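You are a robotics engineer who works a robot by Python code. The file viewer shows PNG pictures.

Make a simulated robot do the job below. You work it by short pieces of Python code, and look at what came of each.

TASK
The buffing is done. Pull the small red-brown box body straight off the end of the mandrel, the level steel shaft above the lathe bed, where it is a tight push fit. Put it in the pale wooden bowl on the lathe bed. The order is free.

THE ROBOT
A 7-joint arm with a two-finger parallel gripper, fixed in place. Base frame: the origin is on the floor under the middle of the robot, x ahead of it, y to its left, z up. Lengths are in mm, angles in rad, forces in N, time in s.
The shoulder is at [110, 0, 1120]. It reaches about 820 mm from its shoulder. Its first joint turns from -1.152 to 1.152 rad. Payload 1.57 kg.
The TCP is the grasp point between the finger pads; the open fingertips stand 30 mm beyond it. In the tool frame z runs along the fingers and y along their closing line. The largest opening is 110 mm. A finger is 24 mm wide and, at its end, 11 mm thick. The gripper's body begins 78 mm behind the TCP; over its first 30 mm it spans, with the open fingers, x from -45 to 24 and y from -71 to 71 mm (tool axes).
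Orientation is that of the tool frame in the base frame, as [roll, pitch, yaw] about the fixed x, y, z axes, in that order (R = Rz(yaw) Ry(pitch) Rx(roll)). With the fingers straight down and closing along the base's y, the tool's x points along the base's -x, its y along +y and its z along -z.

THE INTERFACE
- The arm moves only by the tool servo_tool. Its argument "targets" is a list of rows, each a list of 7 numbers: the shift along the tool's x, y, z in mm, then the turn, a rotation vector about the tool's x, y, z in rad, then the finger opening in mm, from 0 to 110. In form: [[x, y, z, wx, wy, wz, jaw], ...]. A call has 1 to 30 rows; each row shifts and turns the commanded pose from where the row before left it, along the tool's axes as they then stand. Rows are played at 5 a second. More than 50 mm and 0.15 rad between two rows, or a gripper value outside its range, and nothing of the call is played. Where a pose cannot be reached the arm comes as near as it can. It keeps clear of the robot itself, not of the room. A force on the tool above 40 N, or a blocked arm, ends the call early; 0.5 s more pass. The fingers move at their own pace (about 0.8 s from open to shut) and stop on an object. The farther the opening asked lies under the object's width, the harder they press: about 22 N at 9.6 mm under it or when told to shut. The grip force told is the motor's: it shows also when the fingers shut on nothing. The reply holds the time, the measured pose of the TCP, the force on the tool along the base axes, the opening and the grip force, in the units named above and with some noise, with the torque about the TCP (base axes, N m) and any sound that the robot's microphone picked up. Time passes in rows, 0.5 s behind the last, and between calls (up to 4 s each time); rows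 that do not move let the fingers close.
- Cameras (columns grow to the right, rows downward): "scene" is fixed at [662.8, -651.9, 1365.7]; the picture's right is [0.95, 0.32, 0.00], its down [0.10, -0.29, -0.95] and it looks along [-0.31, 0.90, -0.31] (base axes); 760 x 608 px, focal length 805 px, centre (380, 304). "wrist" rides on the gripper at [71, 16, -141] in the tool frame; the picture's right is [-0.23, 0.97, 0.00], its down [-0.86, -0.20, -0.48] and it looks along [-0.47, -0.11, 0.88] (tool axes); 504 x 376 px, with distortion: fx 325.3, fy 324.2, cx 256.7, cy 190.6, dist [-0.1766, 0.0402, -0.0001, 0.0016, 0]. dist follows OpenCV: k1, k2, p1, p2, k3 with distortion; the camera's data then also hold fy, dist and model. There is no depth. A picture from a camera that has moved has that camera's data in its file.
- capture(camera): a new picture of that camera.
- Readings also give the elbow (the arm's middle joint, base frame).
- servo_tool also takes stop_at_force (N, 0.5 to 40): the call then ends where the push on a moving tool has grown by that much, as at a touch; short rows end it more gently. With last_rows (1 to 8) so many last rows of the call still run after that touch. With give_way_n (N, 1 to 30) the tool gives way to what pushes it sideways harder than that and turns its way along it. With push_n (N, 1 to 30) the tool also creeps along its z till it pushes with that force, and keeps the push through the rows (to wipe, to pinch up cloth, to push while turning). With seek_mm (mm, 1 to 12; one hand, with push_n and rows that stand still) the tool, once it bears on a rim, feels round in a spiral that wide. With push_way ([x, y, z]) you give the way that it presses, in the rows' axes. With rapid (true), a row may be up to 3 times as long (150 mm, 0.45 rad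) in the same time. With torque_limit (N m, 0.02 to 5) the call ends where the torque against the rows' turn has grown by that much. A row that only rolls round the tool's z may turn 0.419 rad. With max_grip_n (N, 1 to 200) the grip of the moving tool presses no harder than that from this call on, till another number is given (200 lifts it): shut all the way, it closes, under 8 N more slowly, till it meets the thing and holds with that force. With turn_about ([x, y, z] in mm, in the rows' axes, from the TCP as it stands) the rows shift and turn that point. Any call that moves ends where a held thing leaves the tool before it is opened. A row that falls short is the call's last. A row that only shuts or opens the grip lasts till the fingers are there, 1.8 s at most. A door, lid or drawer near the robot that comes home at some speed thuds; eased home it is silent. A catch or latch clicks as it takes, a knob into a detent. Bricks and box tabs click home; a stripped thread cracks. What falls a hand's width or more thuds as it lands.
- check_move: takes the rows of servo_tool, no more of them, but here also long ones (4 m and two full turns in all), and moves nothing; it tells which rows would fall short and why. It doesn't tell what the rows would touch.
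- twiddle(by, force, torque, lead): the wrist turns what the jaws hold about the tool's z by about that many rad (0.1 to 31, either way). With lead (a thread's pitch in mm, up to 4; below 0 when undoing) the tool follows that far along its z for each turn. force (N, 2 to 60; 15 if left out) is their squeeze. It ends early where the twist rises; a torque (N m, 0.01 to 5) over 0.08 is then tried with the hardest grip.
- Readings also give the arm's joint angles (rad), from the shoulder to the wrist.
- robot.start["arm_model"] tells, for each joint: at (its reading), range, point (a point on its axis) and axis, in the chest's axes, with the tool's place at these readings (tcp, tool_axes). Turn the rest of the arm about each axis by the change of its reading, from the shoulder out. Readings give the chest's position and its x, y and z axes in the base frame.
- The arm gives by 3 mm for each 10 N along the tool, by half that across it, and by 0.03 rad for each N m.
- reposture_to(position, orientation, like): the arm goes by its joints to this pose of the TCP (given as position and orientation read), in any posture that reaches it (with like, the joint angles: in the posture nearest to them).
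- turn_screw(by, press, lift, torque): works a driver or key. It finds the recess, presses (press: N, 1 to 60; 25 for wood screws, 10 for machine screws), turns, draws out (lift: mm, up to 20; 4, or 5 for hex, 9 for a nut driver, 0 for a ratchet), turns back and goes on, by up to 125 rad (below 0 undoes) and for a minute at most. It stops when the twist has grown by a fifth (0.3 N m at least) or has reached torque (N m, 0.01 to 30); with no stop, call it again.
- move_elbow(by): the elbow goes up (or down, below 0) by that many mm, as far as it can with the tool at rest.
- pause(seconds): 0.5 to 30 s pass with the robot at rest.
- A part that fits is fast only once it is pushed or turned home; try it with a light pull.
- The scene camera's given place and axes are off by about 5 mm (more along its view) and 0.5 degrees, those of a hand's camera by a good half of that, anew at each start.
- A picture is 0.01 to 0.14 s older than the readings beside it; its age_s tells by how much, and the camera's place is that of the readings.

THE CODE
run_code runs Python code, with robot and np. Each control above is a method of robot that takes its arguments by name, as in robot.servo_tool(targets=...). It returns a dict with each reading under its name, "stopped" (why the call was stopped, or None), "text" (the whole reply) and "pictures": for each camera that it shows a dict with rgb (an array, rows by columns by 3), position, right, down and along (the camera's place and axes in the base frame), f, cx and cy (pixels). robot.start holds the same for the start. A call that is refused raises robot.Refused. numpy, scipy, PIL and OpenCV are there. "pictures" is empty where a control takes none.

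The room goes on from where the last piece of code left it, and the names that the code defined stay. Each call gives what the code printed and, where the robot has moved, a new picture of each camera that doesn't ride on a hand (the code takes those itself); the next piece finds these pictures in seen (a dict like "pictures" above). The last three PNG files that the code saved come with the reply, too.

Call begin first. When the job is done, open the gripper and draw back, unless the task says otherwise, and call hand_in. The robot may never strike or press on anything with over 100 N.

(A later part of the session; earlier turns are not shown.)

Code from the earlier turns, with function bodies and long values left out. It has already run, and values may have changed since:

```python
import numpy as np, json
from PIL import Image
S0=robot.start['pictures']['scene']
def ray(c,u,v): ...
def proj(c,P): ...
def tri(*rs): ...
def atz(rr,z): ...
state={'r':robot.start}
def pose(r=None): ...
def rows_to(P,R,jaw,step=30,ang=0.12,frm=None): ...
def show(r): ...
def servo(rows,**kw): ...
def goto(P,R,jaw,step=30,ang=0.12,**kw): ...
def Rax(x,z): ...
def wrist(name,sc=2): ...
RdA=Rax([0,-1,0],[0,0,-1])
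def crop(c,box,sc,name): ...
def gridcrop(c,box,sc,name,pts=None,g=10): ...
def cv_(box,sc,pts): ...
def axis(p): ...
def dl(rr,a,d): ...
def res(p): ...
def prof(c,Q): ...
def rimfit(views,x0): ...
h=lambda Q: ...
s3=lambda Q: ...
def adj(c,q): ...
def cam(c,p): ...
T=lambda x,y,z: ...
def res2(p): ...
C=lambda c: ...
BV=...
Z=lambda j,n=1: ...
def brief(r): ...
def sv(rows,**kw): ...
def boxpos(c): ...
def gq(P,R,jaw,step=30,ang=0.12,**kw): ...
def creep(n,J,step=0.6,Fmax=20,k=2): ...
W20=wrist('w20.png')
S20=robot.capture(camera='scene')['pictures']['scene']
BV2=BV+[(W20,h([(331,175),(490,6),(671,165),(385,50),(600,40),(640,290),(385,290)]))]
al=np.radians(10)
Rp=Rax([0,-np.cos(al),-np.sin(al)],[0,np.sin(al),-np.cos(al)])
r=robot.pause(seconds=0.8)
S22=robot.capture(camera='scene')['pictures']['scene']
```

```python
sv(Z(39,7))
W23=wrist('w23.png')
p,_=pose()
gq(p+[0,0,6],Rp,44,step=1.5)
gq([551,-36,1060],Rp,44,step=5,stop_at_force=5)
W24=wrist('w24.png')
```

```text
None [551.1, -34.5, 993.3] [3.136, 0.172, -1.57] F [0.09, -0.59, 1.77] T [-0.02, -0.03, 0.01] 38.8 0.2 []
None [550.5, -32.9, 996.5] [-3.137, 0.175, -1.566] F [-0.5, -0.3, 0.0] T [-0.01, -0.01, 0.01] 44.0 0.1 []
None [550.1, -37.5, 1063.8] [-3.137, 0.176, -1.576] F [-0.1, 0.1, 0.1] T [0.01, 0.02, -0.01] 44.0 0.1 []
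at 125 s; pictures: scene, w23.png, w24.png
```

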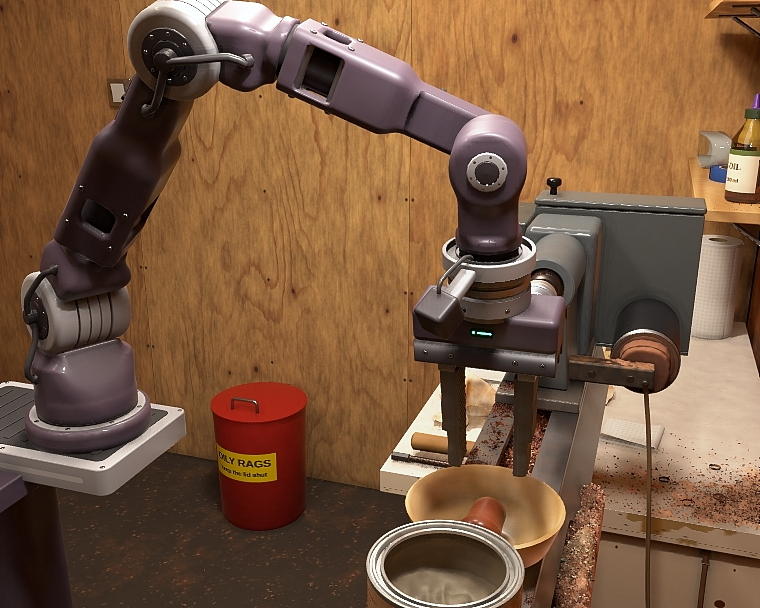

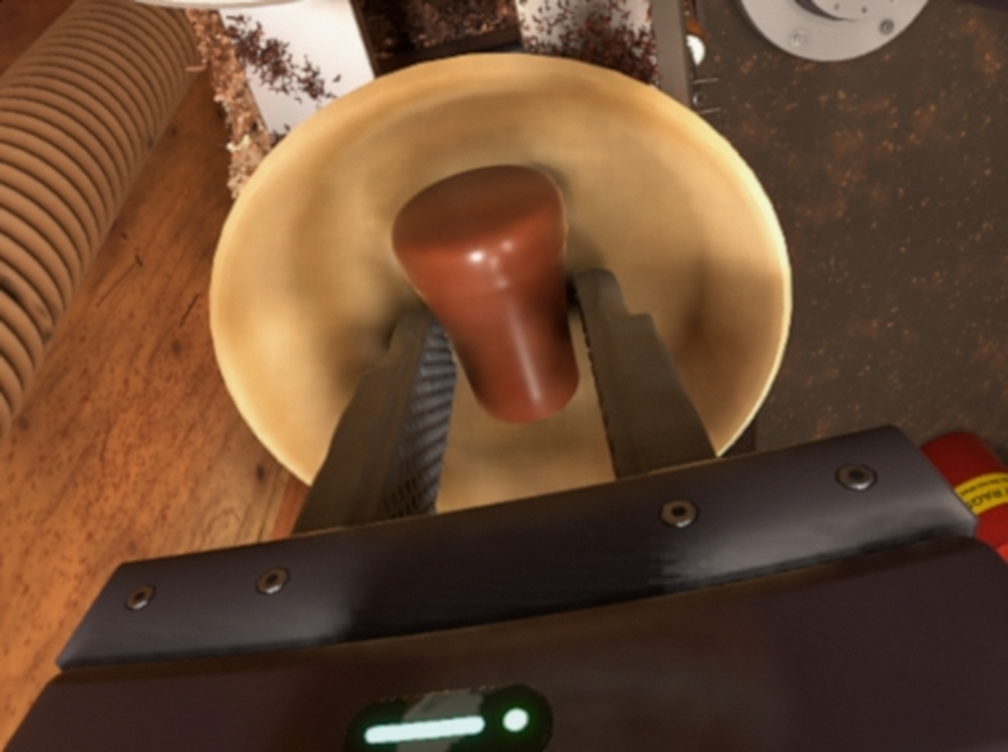

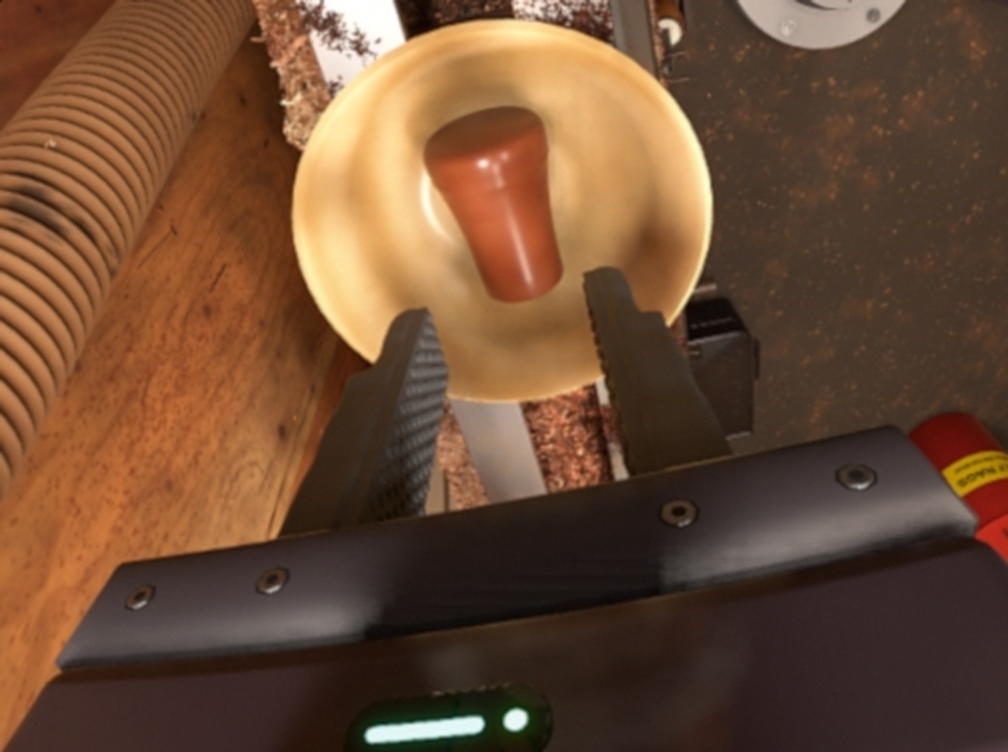

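```python
gq([551,-40,1190],Rp,60,step=15)
gq([500,-20,1230],RdA,110,step=15,ang=0.05)
r=robot.pause(seconds=2);state['r']=r;brief(r)
W25=wrist('w25.png')
S25=robot.capture(camera='scene')['pictures']['scene']
im=np.concatenate([c['rgb'][170:608,350:720] for c in (S0,S25)],1)
Image.fromarray(im).resize((im.shape[1]*2,im.shape[0]*2),Image.BICUBIC).save('a.png')
```

```text
None [553.8, -38.8, 1188.9] [3.136, 0.179, -1.569] F [-0.5, 0.0, 0.4] T [0.04, -0.02, 0.03] 60.0 0.0 []
None [499.7, -20.5, 1229.5] [-3.137, -0.005, -1.571] F [0.4, -0.7, -0.3] T [0.01, 0.03, 0.0] 109.8 0.0 []
None [499.9, -20.7, 1229.3] [-3.139, -0.005, -1.571] F [0.26, 0.18, 0.1] T [0.03, -0.01, 0.0] 109.8 0.0 []
at 131 s; pictures: scene, w25.png, a.png
```

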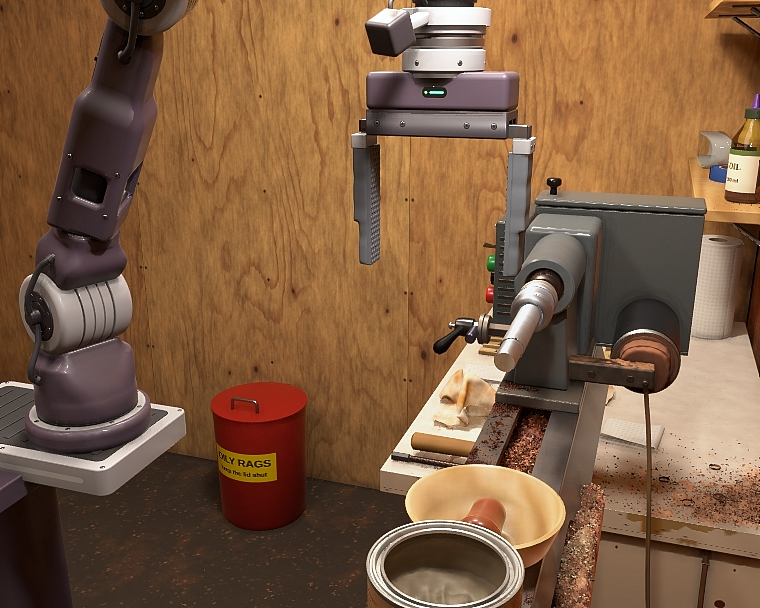

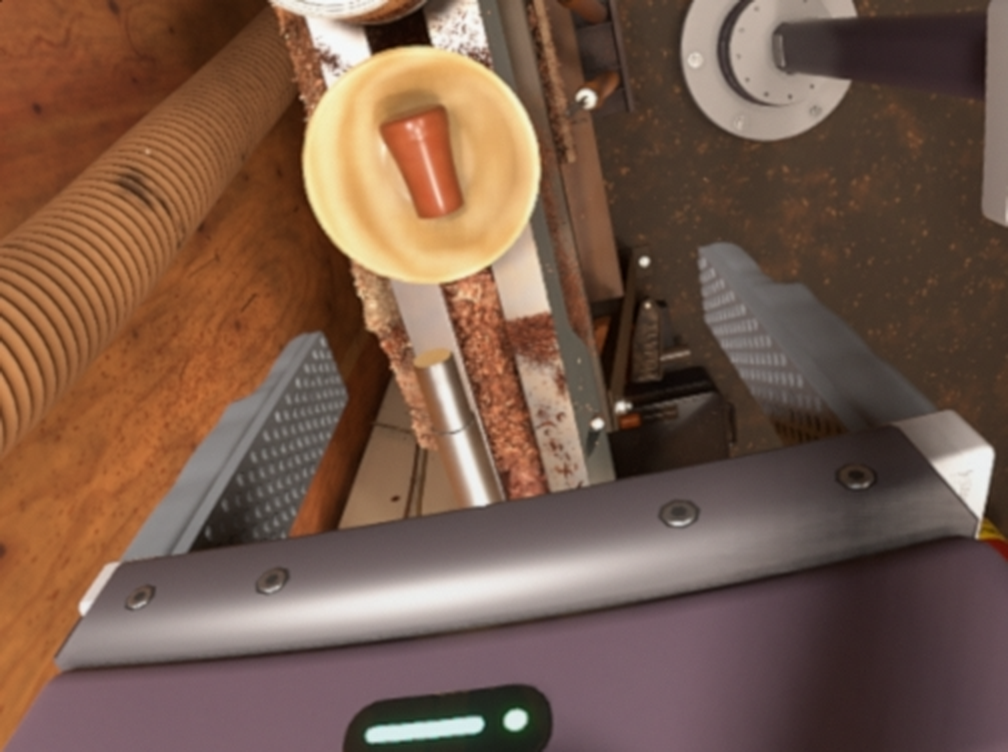

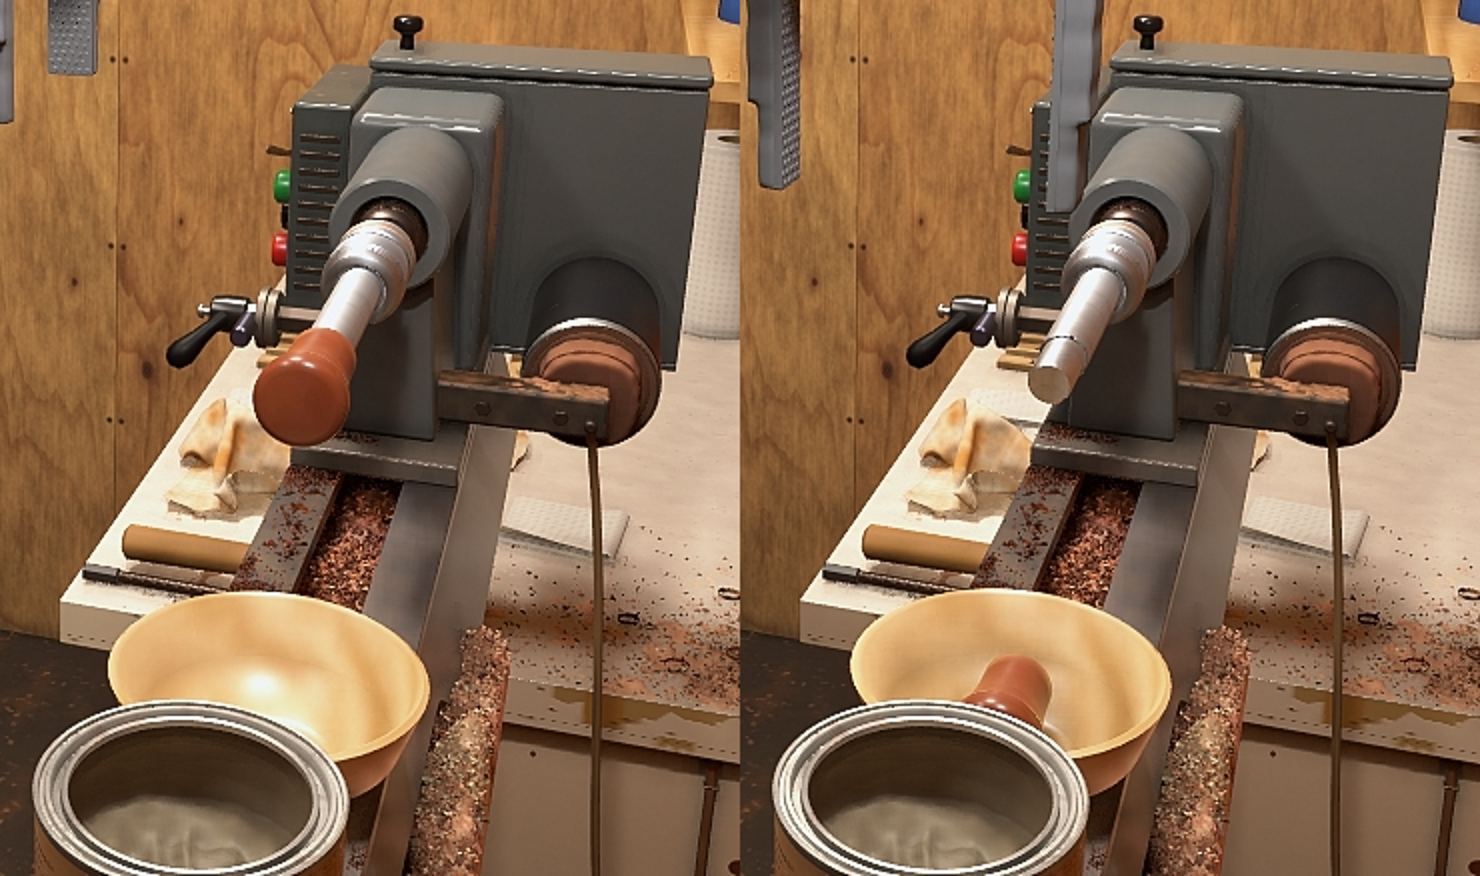

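Request:
hand_in()

```text
Handed in.
```

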